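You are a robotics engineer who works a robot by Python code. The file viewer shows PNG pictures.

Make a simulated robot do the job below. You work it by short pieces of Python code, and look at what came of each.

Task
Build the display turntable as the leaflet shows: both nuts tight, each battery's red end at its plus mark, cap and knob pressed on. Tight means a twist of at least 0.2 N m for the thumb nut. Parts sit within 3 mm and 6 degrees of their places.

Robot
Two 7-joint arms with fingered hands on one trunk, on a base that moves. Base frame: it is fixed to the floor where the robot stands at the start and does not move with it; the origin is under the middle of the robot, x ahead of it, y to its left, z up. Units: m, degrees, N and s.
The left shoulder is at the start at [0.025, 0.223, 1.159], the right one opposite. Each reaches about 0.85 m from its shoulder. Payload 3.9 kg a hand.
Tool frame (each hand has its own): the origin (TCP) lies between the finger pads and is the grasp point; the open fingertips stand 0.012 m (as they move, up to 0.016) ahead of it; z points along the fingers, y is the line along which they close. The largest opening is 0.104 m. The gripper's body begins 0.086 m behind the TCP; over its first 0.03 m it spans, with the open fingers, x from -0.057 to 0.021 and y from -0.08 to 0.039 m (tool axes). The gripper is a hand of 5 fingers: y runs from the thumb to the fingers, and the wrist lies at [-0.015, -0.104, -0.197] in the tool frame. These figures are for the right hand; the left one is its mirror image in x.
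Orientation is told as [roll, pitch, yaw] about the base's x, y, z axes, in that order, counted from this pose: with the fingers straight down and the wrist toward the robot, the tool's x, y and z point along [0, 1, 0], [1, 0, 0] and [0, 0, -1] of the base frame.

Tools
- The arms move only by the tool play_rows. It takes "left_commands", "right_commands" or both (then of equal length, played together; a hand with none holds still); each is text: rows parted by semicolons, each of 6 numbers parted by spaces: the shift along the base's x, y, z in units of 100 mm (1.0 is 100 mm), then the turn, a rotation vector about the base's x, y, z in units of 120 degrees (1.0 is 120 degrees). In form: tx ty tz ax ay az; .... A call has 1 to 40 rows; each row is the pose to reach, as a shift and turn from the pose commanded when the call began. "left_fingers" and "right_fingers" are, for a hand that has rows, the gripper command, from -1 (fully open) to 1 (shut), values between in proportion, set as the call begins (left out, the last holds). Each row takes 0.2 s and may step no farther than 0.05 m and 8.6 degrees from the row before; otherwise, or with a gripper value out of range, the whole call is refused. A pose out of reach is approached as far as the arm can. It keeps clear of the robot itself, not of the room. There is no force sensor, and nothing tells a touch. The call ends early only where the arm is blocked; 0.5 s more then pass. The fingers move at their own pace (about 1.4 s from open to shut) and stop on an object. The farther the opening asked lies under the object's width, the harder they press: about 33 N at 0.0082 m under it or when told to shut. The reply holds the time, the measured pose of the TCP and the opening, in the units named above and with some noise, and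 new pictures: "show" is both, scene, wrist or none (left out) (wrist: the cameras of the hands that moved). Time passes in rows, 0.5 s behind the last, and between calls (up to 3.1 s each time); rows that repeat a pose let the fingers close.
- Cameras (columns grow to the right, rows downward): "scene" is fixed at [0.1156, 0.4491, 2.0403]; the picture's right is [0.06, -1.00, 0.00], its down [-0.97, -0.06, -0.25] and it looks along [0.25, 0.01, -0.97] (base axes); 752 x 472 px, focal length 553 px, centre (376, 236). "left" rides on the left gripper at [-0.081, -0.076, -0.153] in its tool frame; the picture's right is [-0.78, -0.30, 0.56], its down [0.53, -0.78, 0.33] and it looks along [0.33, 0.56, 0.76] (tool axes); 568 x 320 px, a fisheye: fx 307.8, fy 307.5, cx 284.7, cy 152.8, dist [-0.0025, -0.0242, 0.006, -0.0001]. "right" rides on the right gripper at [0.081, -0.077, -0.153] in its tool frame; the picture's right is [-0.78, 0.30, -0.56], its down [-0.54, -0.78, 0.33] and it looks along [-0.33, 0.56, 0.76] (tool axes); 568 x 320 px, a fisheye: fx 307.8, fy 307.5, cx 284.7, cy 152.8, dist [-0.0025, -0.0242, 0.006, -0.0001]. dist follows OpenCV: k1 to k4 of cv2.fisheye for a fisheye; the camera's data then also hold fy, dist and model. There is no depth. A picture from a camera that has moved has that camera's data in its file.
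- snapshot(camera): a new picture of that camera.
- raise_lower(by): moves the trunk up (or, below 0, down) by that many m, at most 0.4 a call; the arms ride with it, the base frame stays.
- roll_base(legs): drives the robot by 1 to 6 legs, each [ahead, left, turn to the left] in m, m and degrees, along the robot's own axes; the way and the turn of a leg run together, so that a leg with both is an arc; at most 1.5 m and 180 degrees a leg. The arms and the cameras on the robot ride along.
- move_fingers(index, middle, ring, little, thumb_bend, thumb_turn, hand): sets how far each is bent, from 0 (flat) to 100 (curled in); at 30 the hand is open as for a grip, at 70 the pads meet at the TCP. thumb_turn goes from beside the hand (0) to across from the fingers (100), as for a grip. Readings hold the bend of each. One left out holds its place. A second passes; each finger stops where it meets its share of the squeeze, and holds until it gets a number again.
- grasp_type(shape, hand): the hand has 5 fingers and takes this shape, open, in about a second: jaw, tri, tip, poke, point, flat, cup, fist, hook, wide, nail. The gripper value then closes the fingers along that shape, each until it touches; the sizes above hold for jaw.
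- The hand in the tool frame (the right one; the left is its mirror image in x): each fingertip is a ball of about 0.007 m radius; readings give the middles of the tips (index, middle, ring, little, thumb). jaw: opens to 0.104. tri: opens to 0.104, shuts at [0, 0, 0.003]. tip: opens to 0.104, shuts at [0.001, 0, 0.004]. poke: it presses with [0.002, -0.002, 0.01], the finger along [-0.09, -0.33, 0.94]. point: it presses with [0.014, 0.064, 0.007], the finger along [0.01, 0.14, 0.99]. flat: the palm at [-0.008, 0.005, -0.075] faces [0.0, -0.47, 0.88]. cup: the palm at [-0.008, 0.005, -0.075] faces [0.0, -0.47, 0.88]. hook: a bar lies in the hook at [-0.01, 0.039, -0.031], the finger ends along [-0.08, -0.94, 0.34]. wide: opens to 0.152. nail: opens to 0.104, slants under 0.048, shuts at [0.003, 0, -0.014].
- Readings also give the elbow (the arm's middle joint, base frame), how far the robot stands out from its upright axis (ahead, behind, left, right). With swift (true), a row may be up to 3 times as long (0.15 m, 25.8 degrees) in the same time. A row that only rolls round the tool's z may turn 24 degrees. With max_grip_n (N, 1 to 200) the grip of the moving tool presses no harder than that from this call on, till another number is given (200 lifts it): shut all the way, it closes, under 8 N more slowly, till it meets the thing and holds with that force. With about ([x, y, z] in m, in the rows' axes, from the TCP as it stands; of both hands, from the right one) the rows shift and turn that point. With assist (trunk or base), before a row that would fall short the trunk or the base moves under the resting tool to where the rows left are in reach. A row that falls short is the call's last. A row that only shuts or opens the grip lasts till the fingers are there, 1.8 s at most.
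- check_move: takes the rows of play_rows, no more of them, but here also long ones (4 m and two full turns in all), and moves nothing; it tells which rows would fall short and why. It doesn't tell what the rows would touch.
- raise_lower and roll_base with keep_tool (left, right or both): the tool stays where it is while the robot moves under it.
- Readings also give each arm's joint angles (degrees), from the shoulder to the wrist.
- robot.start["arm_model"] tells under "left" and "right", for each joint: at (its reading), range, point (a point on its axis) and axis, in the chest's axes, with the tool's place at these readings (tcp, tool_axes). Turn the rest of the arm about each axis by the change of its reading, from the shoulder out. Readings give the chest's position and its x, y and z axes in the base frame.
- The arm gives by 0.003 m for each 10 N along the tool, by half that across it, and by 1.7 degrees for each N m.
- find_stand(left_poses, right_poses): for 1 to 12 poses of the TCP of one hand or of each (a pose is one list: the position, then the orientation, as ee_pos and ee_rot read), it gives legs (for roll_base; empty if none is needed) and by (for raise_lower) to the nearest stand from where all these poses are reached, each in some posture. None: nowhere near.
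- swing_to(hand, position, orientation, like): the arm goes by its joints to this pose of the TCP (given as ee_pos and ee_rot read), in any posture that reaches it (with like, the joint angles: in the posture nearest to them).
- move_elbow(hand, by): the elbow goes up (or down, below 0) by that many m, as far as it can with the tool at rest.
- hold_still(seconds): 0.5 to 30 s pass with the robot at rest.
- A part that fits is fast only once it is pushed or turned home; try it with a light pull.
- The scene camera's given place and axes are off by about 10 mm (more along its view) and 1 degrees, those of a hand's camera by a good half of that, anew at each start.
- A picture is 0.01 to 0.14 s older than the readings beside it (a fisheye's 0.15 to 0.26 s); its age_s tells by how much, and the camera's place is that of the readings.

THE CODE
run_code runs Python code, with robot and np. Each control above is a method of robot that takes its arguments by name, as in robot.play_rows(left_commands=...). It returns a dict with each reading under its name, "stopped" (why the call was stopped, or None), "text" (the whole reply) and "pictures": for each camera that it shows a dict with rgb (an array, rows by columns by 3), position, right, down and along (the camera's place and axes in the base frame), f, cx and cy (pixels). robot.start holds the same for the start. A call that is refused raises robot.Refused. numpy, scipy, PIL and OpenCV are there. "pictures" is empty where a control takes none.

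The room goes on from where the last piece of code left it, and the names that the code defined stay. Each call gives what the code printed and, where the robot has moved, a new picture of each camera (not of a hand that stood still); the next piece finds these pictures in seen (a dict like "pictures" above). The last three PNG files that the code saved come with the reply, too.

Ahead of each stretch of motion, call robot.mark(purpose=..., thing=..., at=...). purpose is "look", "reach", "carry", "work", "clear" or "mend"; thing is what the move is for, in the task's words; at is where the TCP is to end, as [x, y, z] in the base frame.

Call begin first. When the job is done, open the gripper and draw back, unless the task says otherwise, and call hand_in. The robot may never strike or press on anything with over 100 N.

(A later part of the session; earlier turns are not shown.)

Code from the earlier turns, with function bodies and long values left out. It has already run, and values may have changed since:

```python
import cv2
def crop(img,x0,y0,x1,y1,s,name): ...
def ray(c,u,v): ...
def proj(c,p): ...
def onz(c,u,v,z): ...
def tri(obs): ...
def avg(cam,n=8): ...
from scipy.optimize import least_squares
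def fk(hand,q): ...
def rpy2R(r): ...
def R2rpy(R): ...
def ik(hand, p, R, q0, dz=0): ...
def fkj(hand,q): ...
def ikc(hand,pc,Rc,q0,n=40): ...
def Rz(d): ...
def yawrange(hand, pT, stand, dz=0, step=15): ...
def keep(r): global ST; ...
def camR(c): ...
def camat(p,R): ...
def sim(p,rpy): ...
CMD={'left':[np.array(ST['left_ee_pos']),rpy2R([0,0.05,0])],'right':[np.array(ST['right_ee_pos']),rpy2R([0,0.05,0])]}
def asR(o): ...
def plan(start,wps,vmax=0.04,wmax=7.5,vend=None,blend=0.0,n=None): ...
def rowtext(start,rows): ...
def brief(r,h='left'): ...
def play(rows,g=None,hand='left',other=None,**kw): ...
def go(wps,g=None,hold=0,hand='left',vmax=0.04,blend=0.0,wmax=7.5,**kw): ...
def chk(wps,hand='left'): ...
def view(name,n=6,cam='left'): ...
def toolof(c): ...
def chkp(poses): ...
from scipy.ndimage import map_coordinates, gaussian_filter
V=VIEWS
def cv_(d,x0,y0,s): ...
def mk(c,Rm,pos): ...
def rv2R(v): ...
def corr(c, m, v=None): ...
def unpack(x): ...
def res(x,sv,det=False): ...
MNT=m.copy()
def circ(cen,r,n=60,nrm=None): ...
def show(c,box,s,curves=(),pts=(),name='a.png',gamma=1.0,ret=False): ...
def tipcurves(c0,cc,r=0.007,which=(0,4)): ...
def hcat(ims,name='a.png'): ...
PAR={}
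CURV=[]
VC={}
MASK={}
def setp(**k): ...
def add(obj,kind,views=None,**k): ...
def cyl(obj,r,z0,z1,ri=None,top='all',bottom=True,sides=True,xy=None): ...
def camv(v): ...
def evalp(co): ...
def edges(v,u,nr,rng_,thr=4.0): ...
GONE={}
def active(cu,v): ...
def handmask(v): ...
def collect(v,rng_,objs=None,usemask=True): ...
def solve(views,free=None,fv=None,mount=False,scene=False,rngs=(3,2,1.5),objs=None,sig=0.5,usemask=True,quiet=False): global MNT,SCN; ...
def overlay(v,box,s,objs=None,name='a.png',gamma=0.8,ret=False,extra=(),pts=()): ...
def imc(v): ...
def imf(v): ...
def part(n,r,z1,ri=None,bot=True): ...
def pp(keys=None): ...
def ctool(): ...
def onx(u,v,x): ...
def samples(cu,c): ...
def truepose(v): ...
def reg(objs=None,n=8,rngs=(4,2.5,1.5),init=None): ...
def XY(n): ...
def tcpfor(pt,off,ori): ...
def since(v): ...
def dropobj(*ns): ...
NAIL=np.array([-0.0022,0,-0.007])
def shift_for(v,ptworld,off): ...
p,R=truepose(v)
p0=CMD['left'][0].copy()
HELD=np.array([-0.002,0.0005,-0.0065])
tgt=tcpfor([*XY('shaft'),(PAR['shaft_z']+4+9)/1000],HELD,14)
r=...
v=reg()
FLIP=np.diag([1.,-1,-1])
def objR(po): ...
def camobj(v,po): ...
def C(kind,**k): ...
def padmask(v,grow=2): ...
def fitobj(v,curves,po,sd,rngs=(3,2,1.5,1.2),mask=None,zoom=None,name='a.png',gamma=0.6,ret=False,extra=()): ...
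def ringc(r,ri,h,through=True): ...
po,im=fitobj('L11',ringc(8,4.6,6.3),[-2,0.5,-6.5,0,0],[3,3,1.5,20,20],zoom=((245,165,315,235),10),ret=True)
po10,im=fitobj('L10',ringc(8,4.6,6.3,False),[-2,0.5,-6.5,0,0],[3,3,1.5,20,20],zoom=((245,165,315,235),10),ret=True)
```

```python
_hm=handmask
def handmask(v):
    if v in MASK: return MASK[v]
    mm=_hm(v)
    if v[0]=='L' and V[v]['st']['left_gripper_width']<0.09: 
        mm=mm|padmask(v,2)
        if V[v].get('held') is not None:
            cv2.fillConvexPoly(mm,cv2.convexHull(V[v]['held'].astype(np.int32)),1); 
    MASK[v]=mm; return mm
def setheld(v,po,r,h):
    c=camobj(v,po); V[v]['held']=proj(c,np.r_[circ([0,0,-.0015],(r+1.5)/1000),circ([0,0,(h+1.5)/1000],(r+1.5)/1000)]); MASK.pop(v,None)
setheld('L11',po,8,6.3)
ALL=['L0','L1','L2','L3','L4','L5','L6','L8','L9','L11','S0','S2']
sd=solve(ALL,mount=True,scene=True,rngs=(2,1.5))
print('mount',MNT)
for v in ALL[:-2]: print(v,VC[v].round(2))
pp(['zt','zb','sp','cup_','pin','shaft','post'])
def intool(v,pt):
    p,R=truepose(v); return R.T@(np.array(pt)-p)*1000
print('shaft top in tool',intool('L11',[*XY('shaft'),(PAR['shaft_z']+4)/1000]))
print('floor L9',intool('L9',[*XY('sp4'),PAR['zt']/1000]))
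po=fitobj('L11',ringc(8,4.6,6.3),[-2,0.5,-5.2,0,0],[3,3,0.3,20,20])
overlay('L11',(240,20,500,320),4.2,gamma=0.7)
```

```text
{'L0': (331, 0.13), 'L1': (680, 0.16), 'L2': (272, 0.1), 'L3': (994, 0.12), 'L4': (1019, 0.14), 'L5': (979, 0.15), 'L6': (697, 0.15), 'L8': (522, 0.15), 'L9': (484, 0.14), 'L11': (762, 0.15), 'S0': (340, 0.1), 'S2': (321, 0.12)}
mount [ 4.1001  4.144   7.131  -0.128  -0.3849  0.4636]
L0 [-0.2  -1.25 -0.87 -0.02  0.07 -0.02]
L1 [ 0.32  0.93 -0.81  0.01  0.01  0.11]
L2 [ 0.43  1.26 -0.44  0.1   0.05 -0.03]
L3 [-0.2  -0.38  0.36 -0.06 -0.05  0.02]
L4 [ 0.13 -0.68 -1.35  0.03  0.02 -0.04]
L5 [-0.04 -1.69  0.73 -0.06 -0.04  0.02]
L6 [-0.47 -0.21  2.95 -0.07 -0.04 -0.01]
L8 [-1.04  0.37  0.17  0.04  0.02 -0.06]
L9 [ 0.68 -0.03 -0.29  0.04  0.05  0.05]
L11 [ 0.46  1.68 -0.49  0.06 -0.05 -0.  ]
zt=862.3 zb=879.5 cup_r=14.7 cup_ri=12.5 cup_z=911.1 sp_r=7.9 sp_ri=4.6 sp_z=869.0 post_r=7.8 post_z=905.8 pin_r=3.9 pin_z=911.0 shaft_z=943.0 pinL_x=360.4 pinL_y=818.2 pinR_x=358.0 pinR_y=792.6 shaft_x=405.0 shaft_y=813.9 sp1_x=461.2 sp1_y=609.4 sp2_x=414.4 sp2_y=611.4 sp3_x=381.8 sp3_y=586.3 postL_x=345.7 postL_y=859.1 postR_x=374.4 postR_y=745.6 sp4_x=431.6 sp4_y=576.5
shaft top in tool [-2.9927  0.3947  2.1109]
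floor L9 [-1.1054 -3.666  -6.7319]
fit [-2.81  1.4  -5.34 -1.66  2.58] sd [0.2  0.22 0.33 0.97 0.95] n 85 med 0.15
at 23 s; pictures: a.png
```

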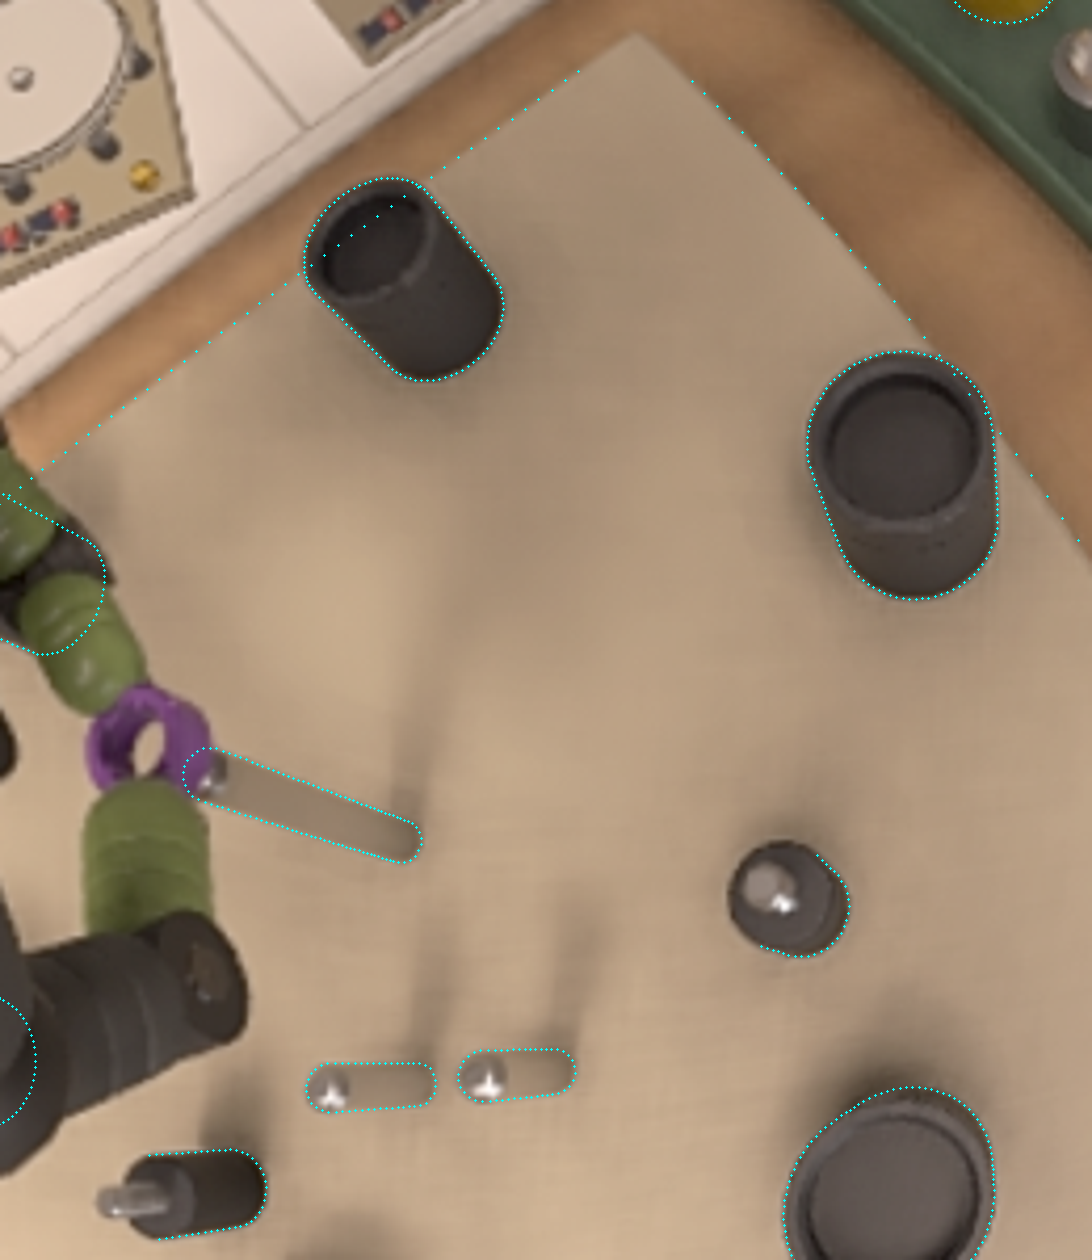

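```python
d=shift_for('L11',[*XY('shaft'),(PAR['shaft_z']+4)/1000],po[:3]/1000); print(d)
p0=CMD['left'][0].copy()
robot.mark(purpose="carry",thing="first purple spacer",at=(p0+d-[0,0,0.01]).round(3).tolist())
r=go([(p0+d+[0,0,0.004],None,0.003),(p0+d-[0,0,0.010],None,0.004)],hold=1); print(r['left_fingertips'])
v=reg(); print('shaft top in tool',intool(v,[*XY('shaft'),(PAR['shaft_z']+4)/1000]))
hcat([overlay(v,(235,150,335,250),7,gamma=0.6,ret=True),show(V[v],(235,150,335,250),7,gamma=.6,ret=True)])
```

```text
[-0.0009 -0.0004 -0.0074]
t 24.2 left pos [0.4038, 0.8153, 0.932] rot [0.0, -0.2, 14.0] err mm [ 0.1 -1.   0.8] deg [ 0.  -0.2  0. ] w 0.0118 | stopped: None
   q [0.2, 54.2, 19.9, 90.8, 51.0, -69.3, 2.8] elbow [0.0147, 0.7308, 1.0548] chest [-0.0441, 0.2379, 1.2413] bend [74.0, 97.0, 99.0, 100.0, 50.0, 100.0]
[[-0.0034, 0.0119, -0.0137], [0.0086, -0.004, -0.0528], [0.0249, -0.0062, -0.0614], [0.0377, -0.0067, -0.0672], [-0.002, -0.0136, -0.0154]]
{'L12': (727, 0.15)}
L12 VC [-1.09  1.99  0.01  0.04  0.04  0.03] true [403.  816.9 931.3] [-0.09 -0.05 14.04] true-CMD [-0.7  0.6  0.1]
shaft top in tool [ -3.3904   1.2295 -15.6837]
at 24 s; pictures: scene, left, a.png
```

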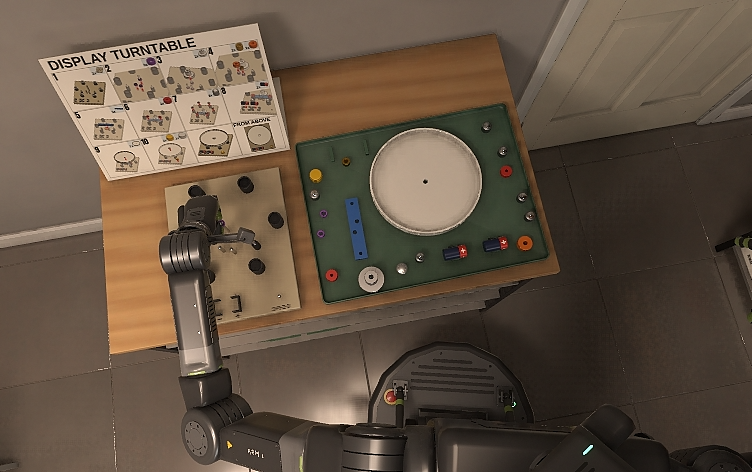

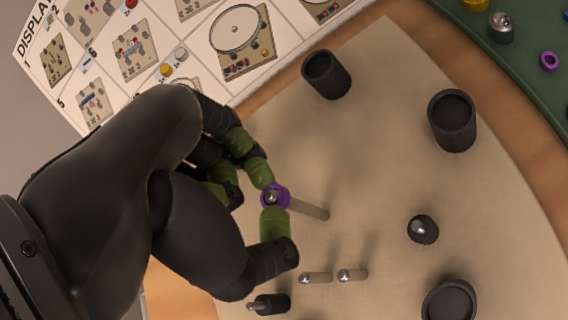

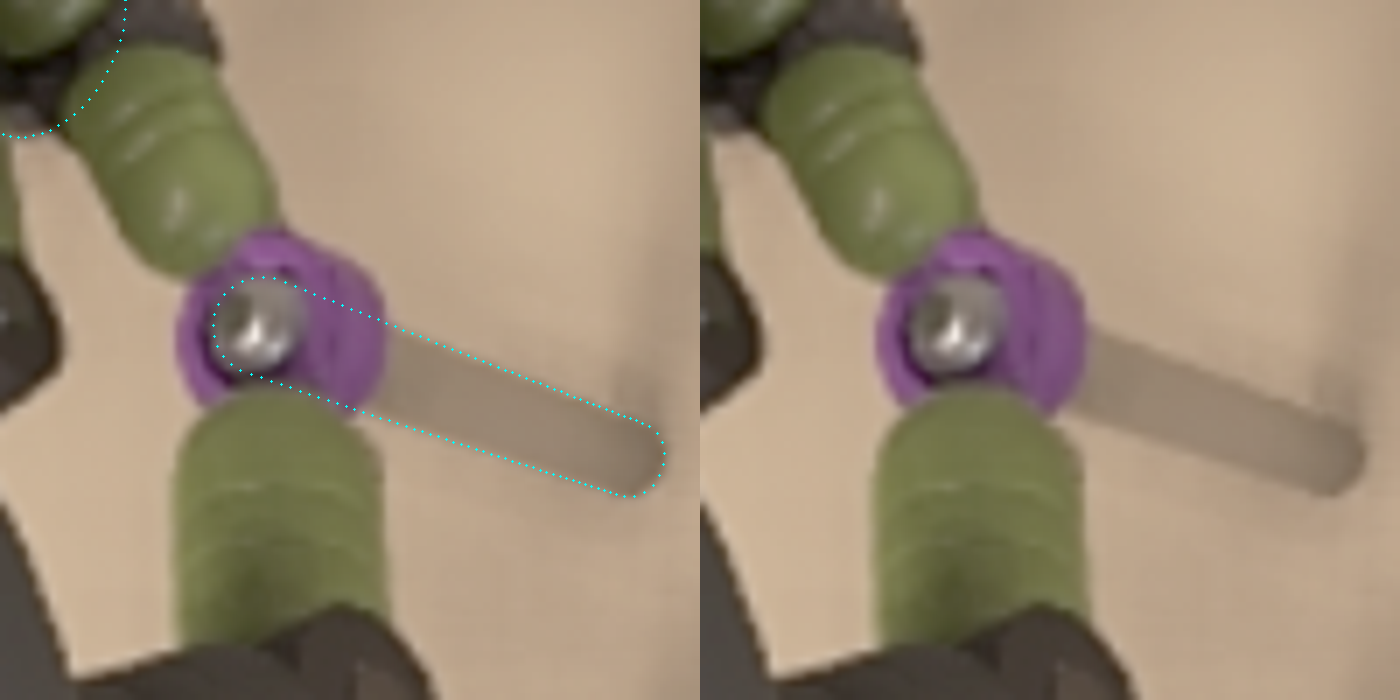

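```python
robot.mark(purpose="clear",thing="first purple spacer",at=(CMD['left'][0]+[0,0,0.03]).round(3).tolist())
r=play([tuple(CMD['left'])],g=0.48)
v=reg(); im1=overlay(v,(235,150,375,290),5,gamma=0.6,ret=True)
p0=CMD['left'][0].copy()
tgt=tcpfor([*XY('sp2'),PAR['zt']/1000+0.013],NAIL,14)
robot.mark(purpose="reach",thing="second purple spacer",at=tgt.round(3).tolist())
r=go([(p0+[0,0,0.026],None,0.02),(p0+[0,-0.04,0.03],None),(tgt+[0,0.015,0.07],14),(tgt+[0,0,0.012],14,0.025),(tgt,14,0.008)],hold=1)
v=reg(); 
hcat([im1,overlay(v,(235,130,375,270),5,gamma=0.6,ret=True)])
print('sp2 in tool',intool(v,[*XY('sp2'),PAR['zt']/1000]))
```

```text
t 25.7 left pos [0.4033, 0.8155, 0.9315] rot [-0.1, -0.2, 14.0] err mm [-0.4 -0.8  0.3] deg [-0.  -0.2 -0. ] w 0.0274 | stopped: None
   q [0.0, 54.2, 20.1, 90.8, 51.1, -69.2, 2.7] elbow [0.0147, 0.7308, 1.0548] chest [-0.0441, 0.2379, 1.2413] bend [71.0, 93.0, 95.0, 97.0, 50.0, 100.0]
{'L13': (771, 0.16)}
L13 VC [-0.63  1.5  -0.7   0.09  0.05  0.03] true [403.  816.6 930.1] [-0.05 -0.06 14.03] true-CMD [-0.7  0.3 -1.1]
t 29.0 left pos [0.4129, 0.6123, 0.8677] rot [0.0, -0.1, 14.0] err mm [-0.9 -1.2 -0.6] deg [ 0.  -0.1  0. ] w 0.0274 | stopped: None
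   q [1.9, 40.5, -2.5, 112.2, 24.1, -74.4, 30.6] elbow [0.022, 0.6713, 0.9943] chest [-0.0443, 0.2391, 1.242] bend [71.0, 93.0, 95.0, 96.0, 50.0, 100.0]
{'L14': (583, 0.16)}
L14 VC [-0.18 -0.66 -0.02 -0.11 -0.08  0.13] true [413.2 611.6 866.5] [-0.13 -0.03 14.05] true-CMD [-0.6 -1.9 -1.8]
sp2 in tool [-0.4916  1.0664  4.2288]
at 29 s; pictures: scene, left, a.png
```

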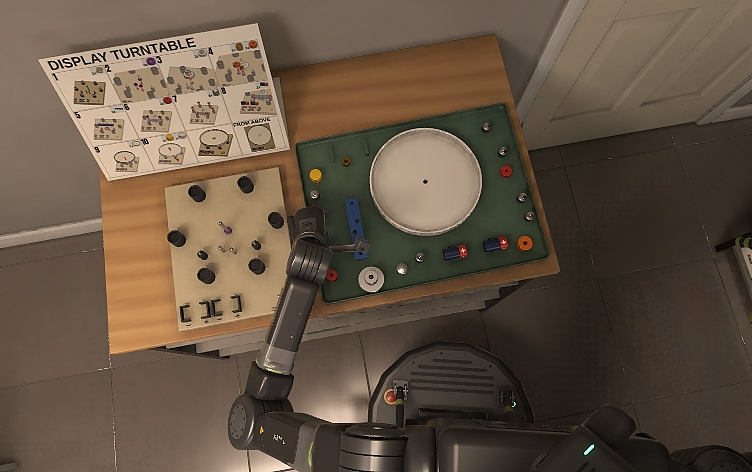

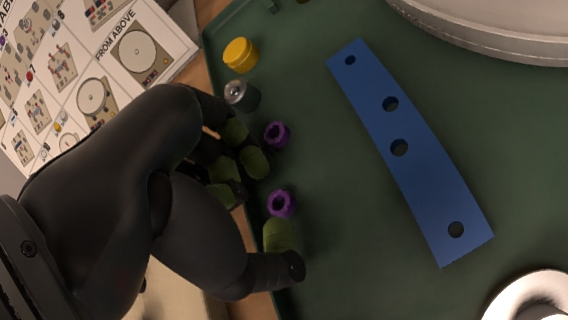

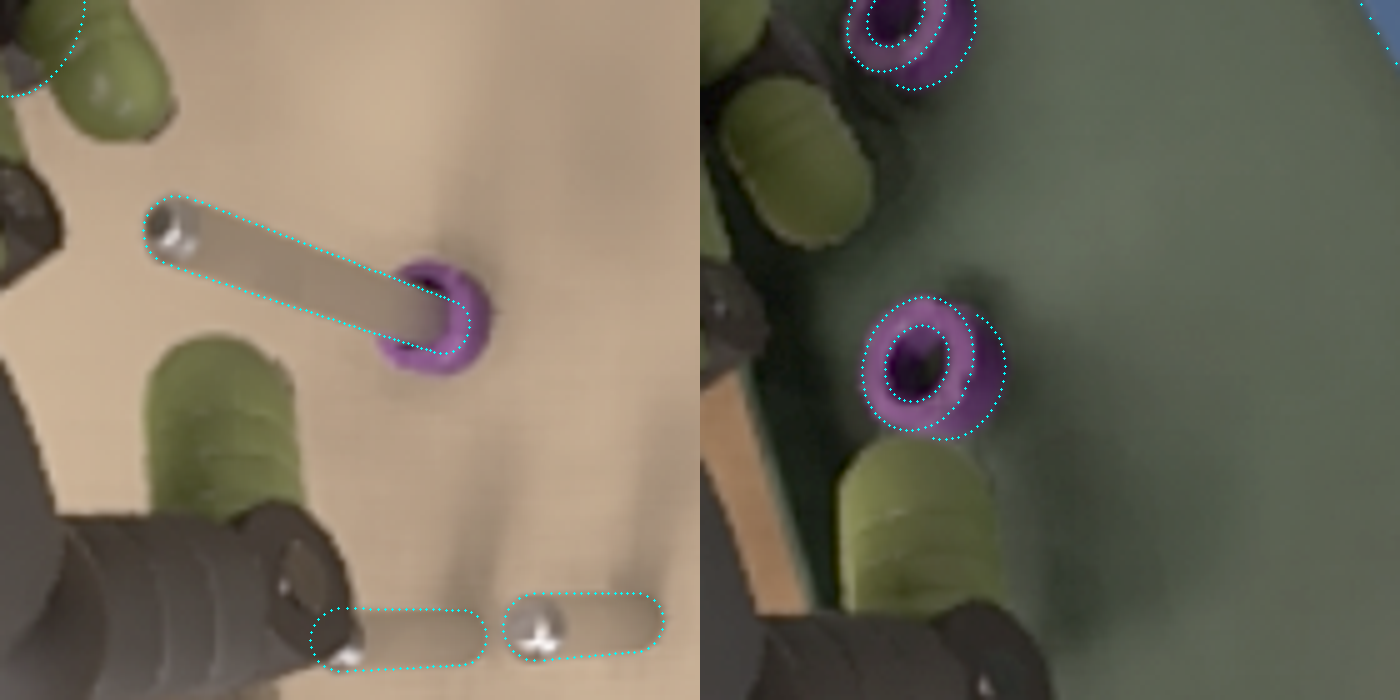

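```python
def killcurve(obj,part,v):
    for cu in CURV:
        if cu['obj']==obj and cu.get('part')==part and cu.get('z')=='zb': cu['views']=[x for x in cu['views'] if int(x[1:])<int(v[1:])]
killcurve('shaft','near','L13')
def nailpick(v,name,thing,off=(-0.0022,0.0005,-0.0075),force=5,wr=(0.010,0.019)):
    d=shift_for(v,[*XY(name),PAR['zt']/1000],off); print('shift',d)
    p0=CMD['left'][0].copy()
    robot.mark(purpose="reach",thing=thing,at=(p0+d).round(3).tolist())
    r=go([(p0+[d[0],d[1],-0.003],None,0.008),(p0+d,None,0.006)])
    r=play([tuple(CMD['left'])],g=1,max_grip_n=force); print(r['left_fingertips'])
    GONE[name]=len(V); v=reg(); print(name,'in tool',intool(v,[*XY(name),PAR['zt']/1000]))
    assert wr[0]<r['left_gripper_width']<wr[1]
    return v
v1=nailpick('L14','sp2',"second purple spacer")
p0=CMD['left'][0].copy()
HELD=np.array([-0.0028,0.0014,-0.0053])
tgt=tcpfor([*XY('pinR'),(PAR['pin_z']+4+8)/1000],HELD,45); print(tgt)
robot.mark(purpose="carry",thing="second purple spacer",at=tgt.round(3).tolist())
r=go([(p0+[0,0,0.024],None,0.008),(p0+[-0.01,0.02,0.085],20,0.035),(tgt+[-0.004,-0.02,0.028],45),(tgt+[0,0,0.010],45,0.02),(tgt,45,0.006)],hold=1); print(r['left_fingertips'])
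v=reg(); 
po,im=fitobj(v,ringc(8,4.6,6.3),[*HELD*1000,0,0],[3,3,0.5,20,20],zoom=((245,165,315,235),10),ret=True)
hcat([im,show(V[v1],(245,165,315,235),10,gamma=.6,ret=True)],'b.png')
setheld(v,po,8,6.3); solve([v],free=[],rngs=(2,1.5))
print('pin top in tool',intool(v,[*XY('pinR'),(PAR['pin_z']+4)/1000]))
overlay(v,(200,80,420,320),5,gamma=0.7)
```

```text
shift [ 0.0001  0.0018 -0.0117]
t 30.2 left pos [0.4135, 0.616, 0.8585] rot [0.0, -0.1, 14.0] err mm [-0.5  0.7  1.9] deg [ 0.  -0.1  0. ] w 0.0274 | stopped: None
   q [1.3, 40.1, -2.8, 110.7, 23.6, -72.5, 30.1] elbow [0.0204, 0.6734, 0.9894] chest [-0.0443, 0.2391, 1.242] bend [71.0, 93.0, 95.0, 96.0, 50.0, 100.0]
t 31.5 left pos [0.4138, 0.6158, 0.8587] rot [0.0, -0.2, 14.0] err mm [-0.2  0.5  2.1] deg [ 0.  -0.2  0. ] w 0.0113 | stopped: None
   q [1.4, 40.1, -2.8, 110.7, 23.6, -72.5, 30.1] elbow [0.0204, 0.6734, 0.9894] chest [-0.0443, 0.2391, 1.242] bend [74.0, 95.0, 97.0, 98.0, 50.0, 100.0]
[[-0.0031, 0.0109, -0.0144], [0.0086, -0.0039, -0.0502], [0.0246, -0.0074, -0.0583], [0.0361, -0.0075, -0.0643], [-0.0028, -0.0135, -0.0147]]
{'L15': (494, 0.13)}
L15 VC [ 1.13 -0.05 -0.16 -0.01  0.02  0.02] true [414.4 614.8 856.5] [-0.01  0.04 14.04] true-CMD [ 0.4 -0.5 -0.1]
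sp2 in tool [-3.3393 -0.8418 -5.8007]
[0.355  0.7936 0.9177]
t 35.0 left pos [0.3544, 0.7943, 0.9197] rot [-0.1, 0.1, 44.9] err mm [-0.6  0.7  2. ] deg [-0.1  0.  -0.1] w 0.0098 | stopped: None
   q [-6.9, 45.5, 23.5, 107.7, 25.0, -83.1, 38.7] elbow [-0.0121, 0.6981, 1.0161] chest [-0.0446, 0.2404, 1.2415] bend [74.0, 99.0, 100.0, 100.0, 50.0, 100.0]
[[-0.0031, 0.0109, -0.0144], [0.0076, -0.0026, -0.0569], [0.0253, -0.0056, -0.0648], [0.0365, -0.0062, -0.0686], [-0.0028, -0.0135, -0.0147]]
{'L16': (823, 0.15)}
L16 VC [ 0.43  2.01 -0.9   0.03 -0.15  0.09] true [354.7 793.9 918.1] [-0.25  0.11 45.01] true-CMD [-0.3  0.3  0.3]
fit [-4.7   1.   -5.38  0.09  2.29] sd [0.25 0.28 0.43 0.94 1.05] n 92 med 0.15
{'L16': (812, 0.15)}
pin top in tool [-3.2197  1.4099  3.0225]
at 35 s; pictures: scene, left, b.png, a.png
```

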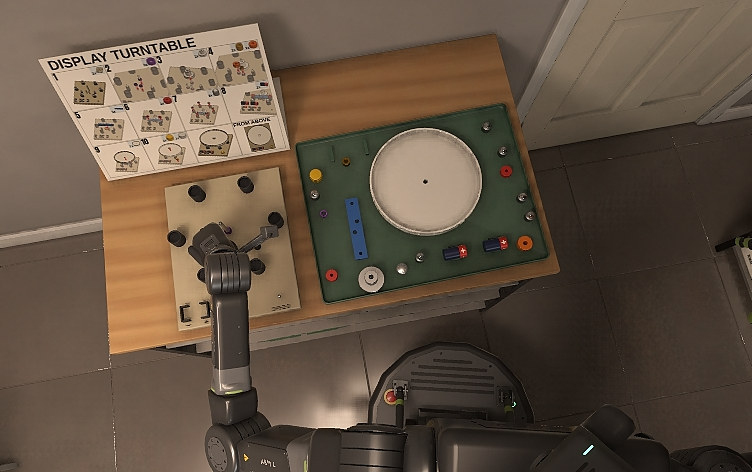

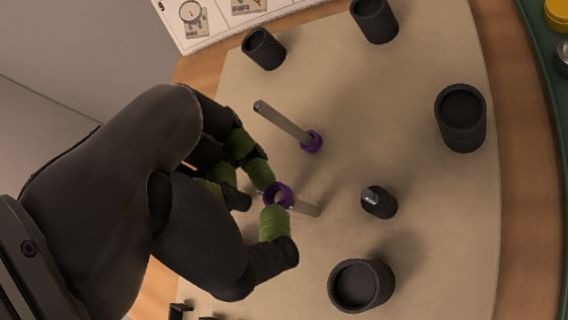

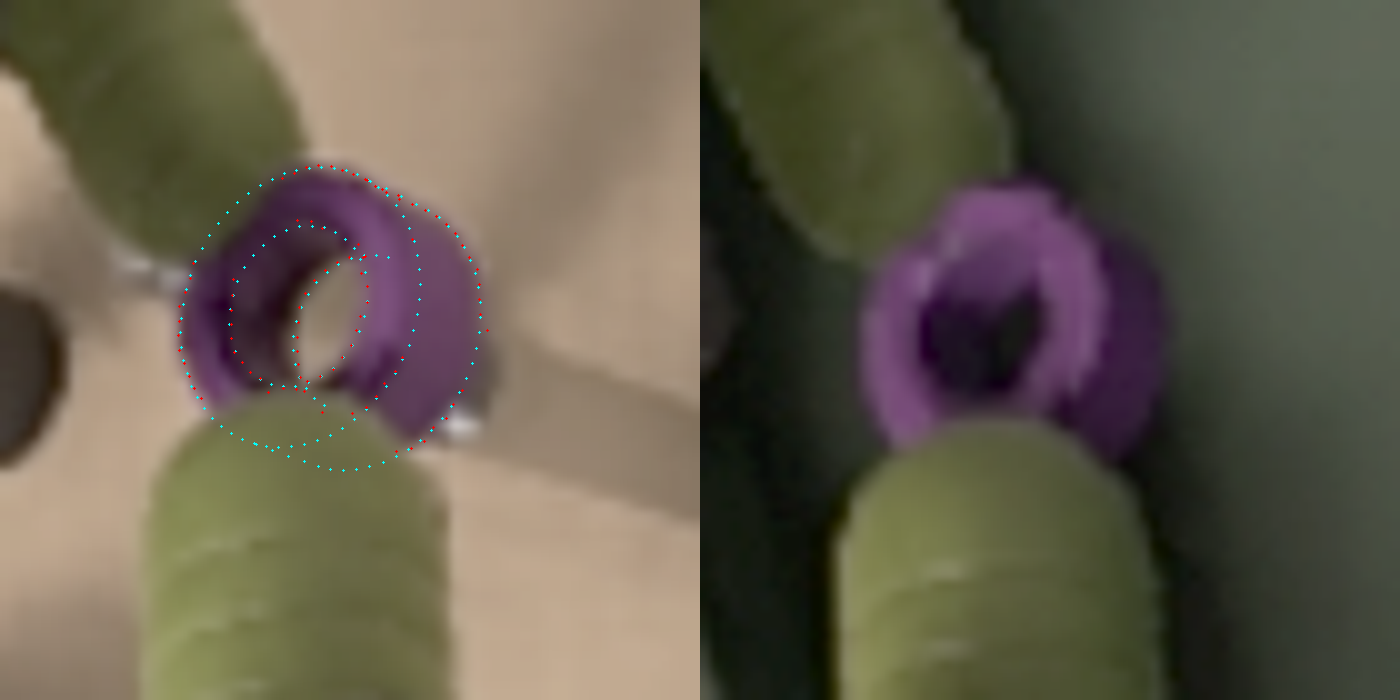

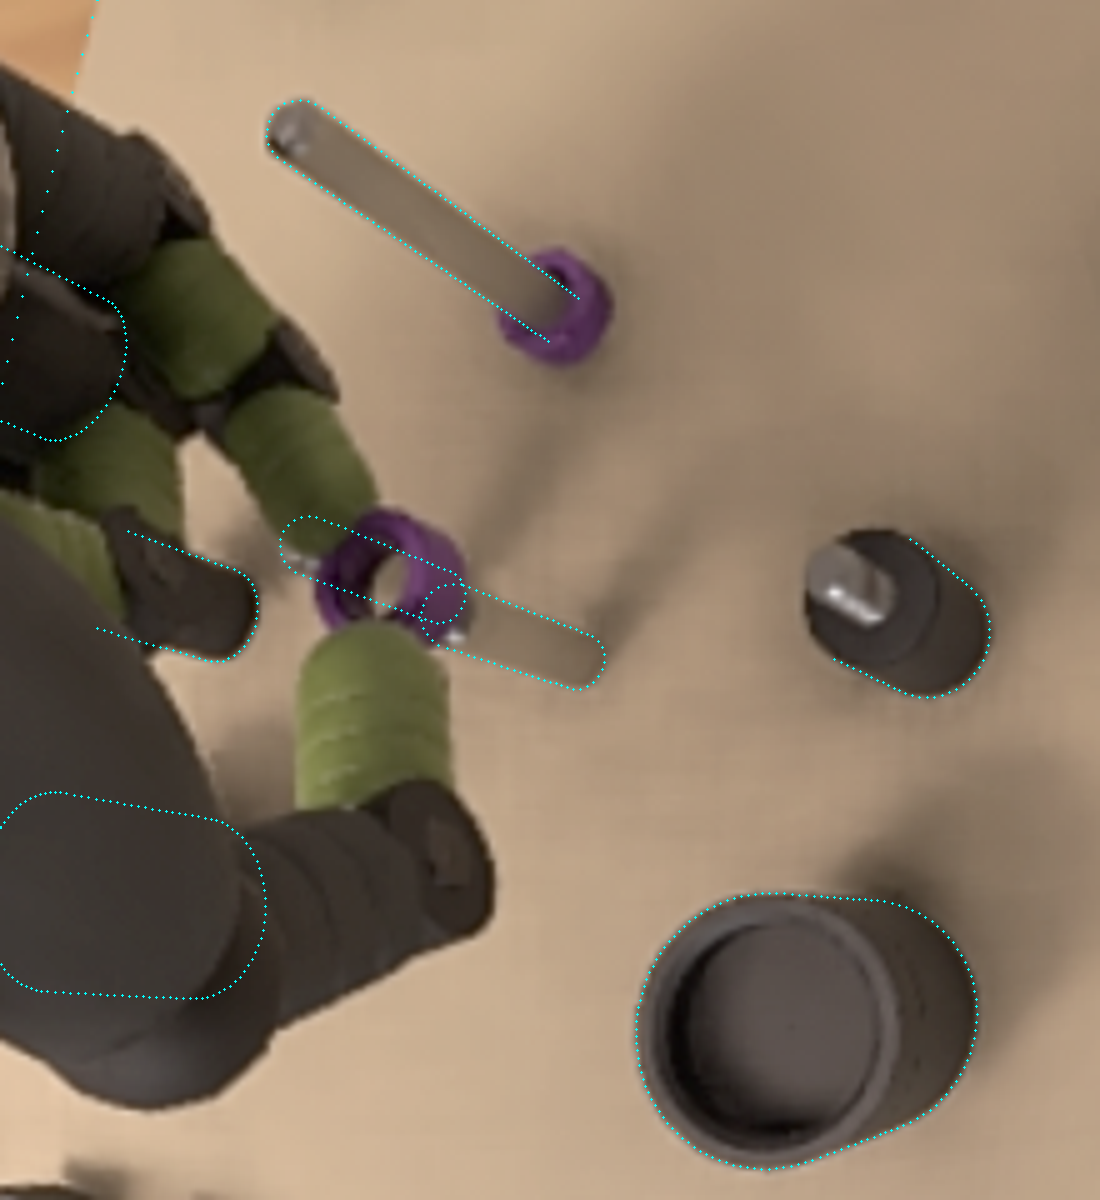

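```python
def lower_on(v,pt,off,depth,thing,vins=0.004,pre=0.004):
    d=shift_for(v,pt,np.array(off)/1000); print('shift',d)
    p0=CMD['left'][0].copy()
    robot.mark(purpose="carry",thing=thing,at=(p0+d-[0,0,depth]).round(3).tolist())
    r=go([(p0+d+[0,0,min(pre,-d[2])],None,0.004),(p0+d-[0,0,depth],None,vins)],hold=1); print(r['left_fingertips'])
    v=reg(); print('target in tool',intool(v,pt)); return v
v=lower_on('L16',[*XY('pinR'),(PAR['pin_z']+4)/1000],[-4.35,1.3,-4.8],0.009,"second purple spacer")
hcat([overlay(v,(235,150,335,250),7,gamma=0.6,ret=True),show(V[v],(235,150,335,250),7,gamma=.6,ret=True)])
```

```text
shift [-0.0007  0.0008 -0.0078]
t 36.7 left pos [0.3536, 0.7945, 0.9014] rot [-0.2, 0.2, 45.0] err mm [-0.7  0.1  0.5] deg [-0.3 -0.   0. ] w 0.0102 | stopped: None
   q [-7.7, 44.1, 22.8, 106.5, 23.6, -80.6, 38.7] elbow [-0.0165, 0.6958, 1.0115] chest [-0.0449, 0.2409, 1.2415] bend [74.0, 99.0, 100.0, 100.0, 50.0, 100.0]
[[-0.0032, 0.0122, -0.014], [0.0076, -0.0026, -0.0569], [0.0253, -0.0056, -0.0648], [0.0365, -0.0062, -0.0686], [-0.0028, -0.0135, -0.0147]]
{'L17': (797, 0.16)}
L17 VC [ 0.56  0.56 -0.04  0.06 -0.07  0.01] true [353.9 794.5 900. ] [-0.28  0.15 45.04] true-CMD [-0.4  0.1 -0.9]
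target in tool [ -4.2924   1.4842 -14.9742]
at 37 s; pictures: scene, left, a.png
```

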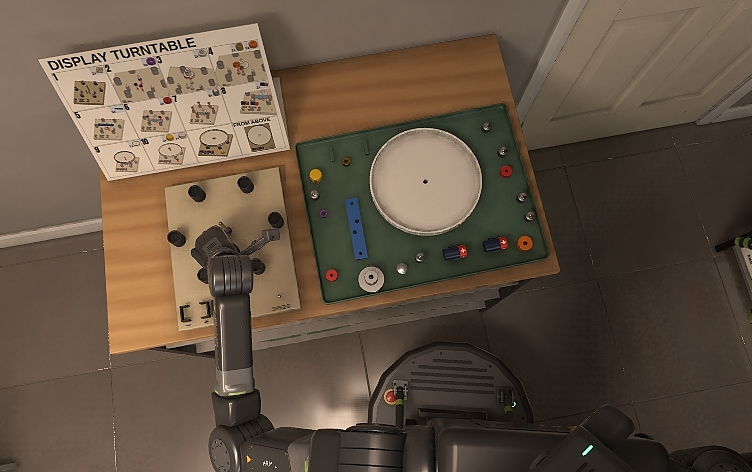

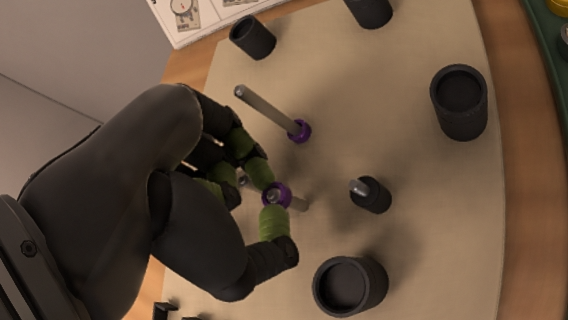

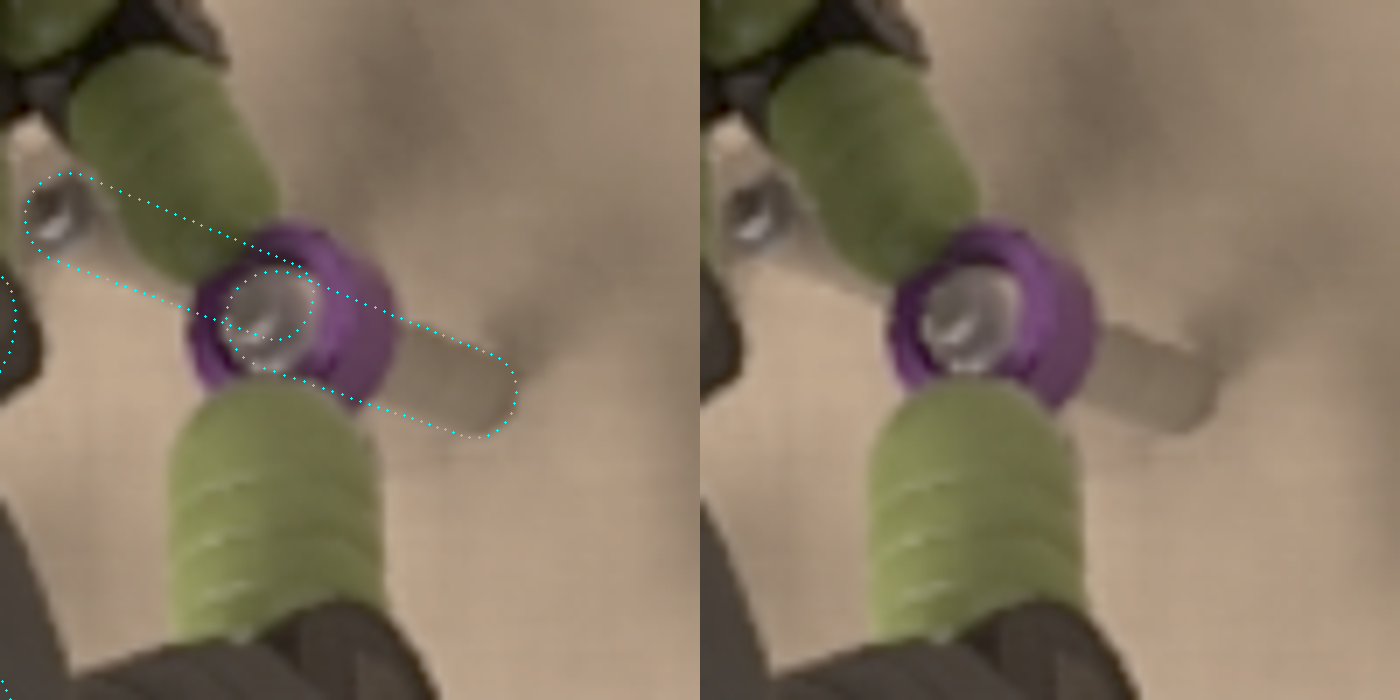

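```python
robot.mark(purpose="clear",thing="second purple spacer",at=(CMD['left'][0]+[0,0,0.05]).round(3).tolist())
r=play([tuple(CMD['left'])],g=0.48)
v=reg(); im1=overlay(v,(235,150,375,290),5,gamma=0.6,ret=True); killcurve('pinR','near',v)
p0=CMD['left'][0].copy()
tgt=tcpfor([*XY('sp1'),PAR['zt']/1000+0.014],NAIL,62)
robot.mark(purpose="reach",thing="third purple spacer",at=tgt.round(3).tolist())
r=go([(p0+[0,0,0.045],None,0.025),(p0+[0.005,-0.04,0.055],48),(tgt+[-0.008,0.012,0.075],62),(tgt+[0,0,0.02],62,0.025),(tgt,62,0.01)],hold=1)
v=reg(); 
hcat([im1,overlay(v,(235,130,375,270),5,gamma=0.6,ret=True)])
print('sp1 in tool',intool(v,[*XY('sp1'),PAR['zt']/1000]))
```

```text
t 38.2 left pos [0.3537, 0.7933, 0.9006] rot [-0.2, 0.1, 45.0] err mm [-0.6 -1.1 -0.3] deg [-0.2 -0.1  0. ] w 0.0268 | stopped: None
   q [-7.7, 44.0, 22.7, 106.5, 23.6, -80.6, 38.7] elbow [-0.0165, 0.6958, 1.0115] chest [-0.0446, 0.2403, 1.2415] bend [71.0, 93.0, 96.0, 97.0, 50.0, 100.0]
{'L18': (850, 0.15)}
L18 VC [ 1.93  1.35 -0.42 -0.06 -0.18 -0.06] true [354.4 793.3 899.6] [-0.3   0.12 45.  ] true-CMD [ 0.1 -1.1 -1.3]
t 41.3 left pos [0.4589, 0.6092, 0.8706] rot [0.0, 0.1, 62.1] err mm [-0.4 -1.3  1.3] deg [-0.1  0.   0.1] w 0.0268 | stopped: None
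   q [21.8, 28.0, -16.0, 98.7, -3.5, -101.3, 70.8] elbow [0.1203, 0.6114, 0.9772] chest [-0.0436, 0.2376, 1.2415] bend [71.0, 93.0, 95.0, 96.0, 50.0, 100.0]
{'L19': (728, 0.3)}
L19 VC [ 2.93  0.31  0.89 -0.22  0.02 -0.11] true [461.7 608.4 869.5] [-0.06  0.36 61.89] true-CMD [ 2.4 -2.1  0.2]
sp1 in tool [0.883  0.7866 7.2001]
at 41 s; pictures: scene, left, a.png
```

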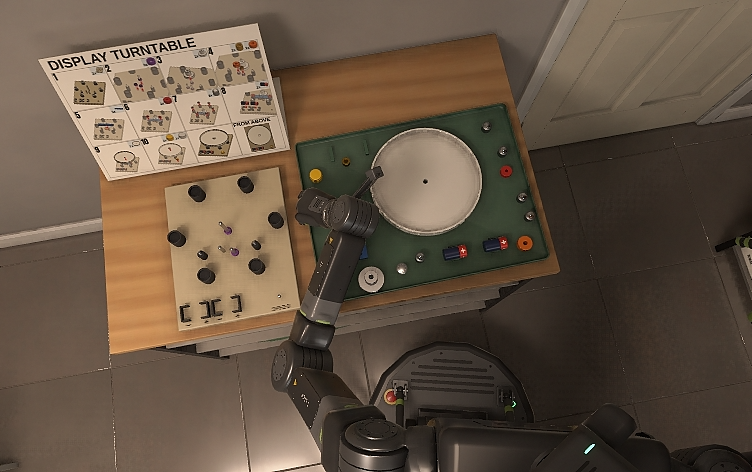

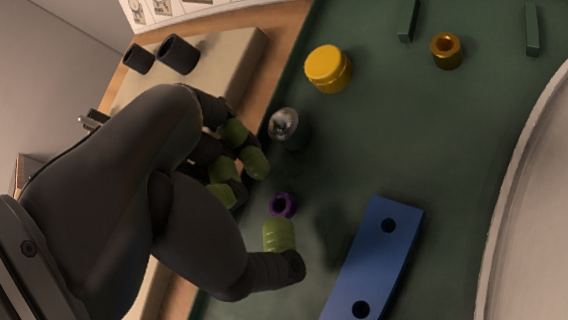

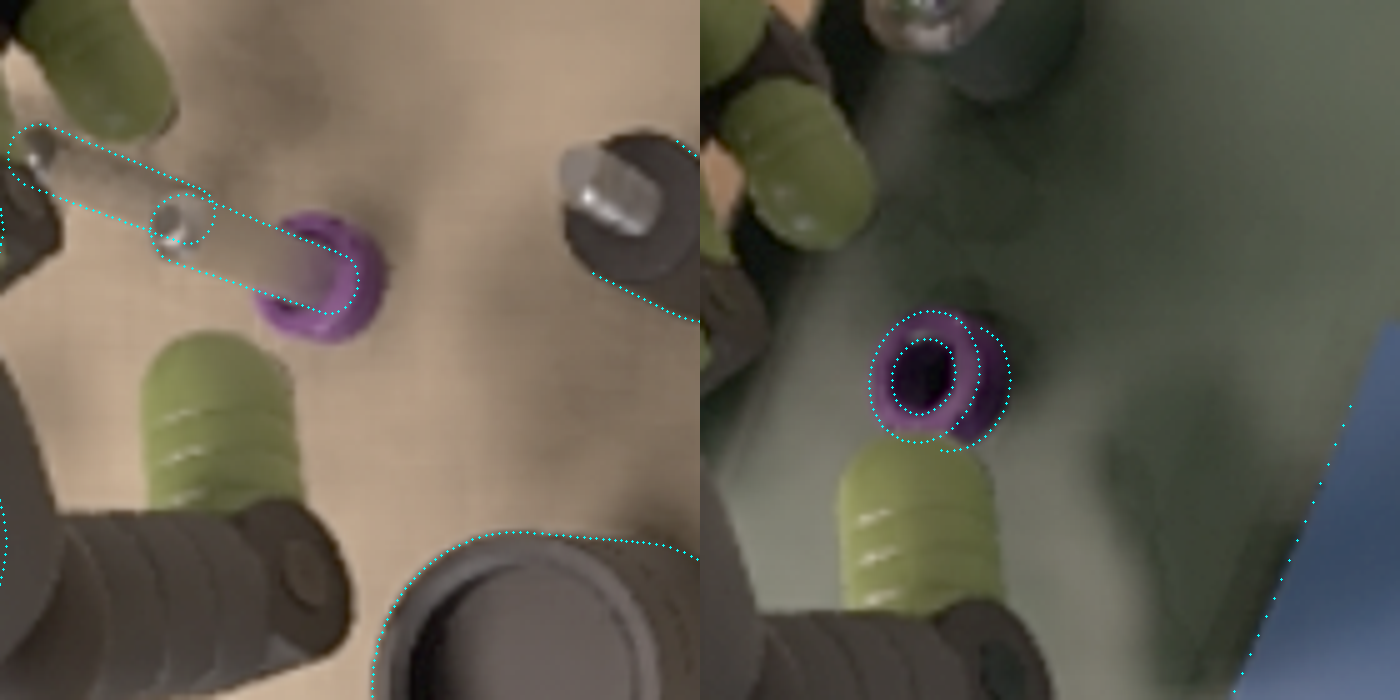

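```python
v1=nailpick('L19','sp1',"third purple spacer",off=(-0.0024,0.0005,-0.0075))
p0=CMD['left'][0].copy()
HELD=np.array([-0.003,0.0014,-0.0053])
tgt=tcpfor([*XY('pinL'),(PAR['pin_z']+4+8)/1000],HELD,35); print(tgt)
robot.mark(purpose="carry",thing="third purple spacer",at=tgt.round(3).tolist())
r=go([(p0+[0,0,0.024],None,0.008),(p0+[-0.02,0.015,0.095],58,0.035),(tgt+[-0.004,-0.04,0.045],35),(tgt+[0,0,0.035],35,0.03),(tgt+[0,0,0.010],35,0.02),(tgt,35,0.006)],hold=1); print(r['left_fingertips'])
v=reg(); 
po,im=fitobj(v,ringc(8,4.6,6.3),[*HELD*1000,0,0],[3,3,0.5,20,20],zoom=((245,165,315,235),10),ret=True)
hcat([im,show(V[v1],(245,165,315,235),10,gamma=.6,ret=True)],'b.png')
setheld(v,po,8,6.3); solve([v],free=[],rngs=(2,1.5))
print('pin top in tool',intool(v,[*XY('pinL'),(PAR['pin_z']+4)/1000]))
overlay(v,(200,80,420,320),5,gamma=0.7)
```

```text
shift [-0.0028  0.0017 -0.0147]
t 42.8 left pos [0.4577, 0.6105, 0.8595] rot [-0.2, -0.3, 61.6] err mm [ 1.2 -1.7  4.9] deg [ 0.2 -0.3 -0.4] w 0.026 | stopped: None
   q [20.5, 27.9, -16.2, 97.9, -4.0, -99.2, 71.3] elbow [0.1163, 0.611, 0.9745] chest [-0.0426, 0.2361, 1.2409] bend [72.0, 93.0, 95.0, 96.0, 50.0, 100.0]
t 44.0 left pos [0.4566, 0.6118, 0.8566] rot [0.1, 0.1, 62.1] err mm [ 0.1 -0.4  2. ] deg [-0.   0.1  0.1] w 0.0131 | stopped: None
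   q [20.4, 27.9, -16.0, 97.7, -3.8, -99.2, 71.4] elbow [0.1156, 0.6106, 0.9753] chest [-0.0429, 0.2371, 1.2415] bend [74.0, 95.0, 97.0, 98.0, 50.0, 100.0]
[[-0.0038, 0.0117, -0.0154], [0.0073, -0.0042, -0.0499], [0.0249, -0.0068, -0.0573], [0.0361, -0.0081, -0.0636], [-0.0029, -0.0151, -0.0159]]
{'L20': (690, 0.26)}
L20 VC [ 1.99  0.66 -0.11 -0.2  -0.02 -0.08] true [459.2 611.6 855.8] [-0.16  0.28 61.89] true-CMD [ 2.7 -0.5  1.2]
sp1 in tool [-2.8431 -1.0268 -6.5269]
[0.3576 0.8199 0.9177]
t 47.5 left pos [0.3561, 0.8198, 0.9184] rot [-0.2, -0.1, 35.3] err mm [-1.5 -0.1  0.7] deg [-0.1 -0.2  0.3] w 0.011 | stopped: None
   q [-8.9, 47.8, 27.6, 102.2, 34.1, -75.8, 25.4] elbow [-0.0205, 0.7107, 1.0263] chest [-0.0446, 0.2395, 1.2405] bend [74.0, 100.0, 100.0, 100.0, 50.0, 100.0]
[[-0.0027, 0.0119, -0.0145], [0.0083, -0.0033, -0.0576], [0.0253, -0.0049, -0.0637], [0.0371, -0.0064, -0.0682], [-0.0017, -0.0136, -0.016]]
{'L21': (858, 0.15)}
L21 VC [ 0.29  0.28  0.18 -0.03 -0.12  0.02] true [355.6 819.3 918. ] [-0.18 -0.04 35.3 ] true-CMD [-2.  -0.6  0.3]
fit [-1.58  1.07 -5.45 -1.32 -0.77] sd [0.28 0.3  0.47 1.08 1.  ] n 81 med 0.18
{'L21': (854, 0.15)}
pin top in tool [-3.7066  3.3357  2.9681]
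at 48 s; pictures: scene, left, b.png, a.png
```

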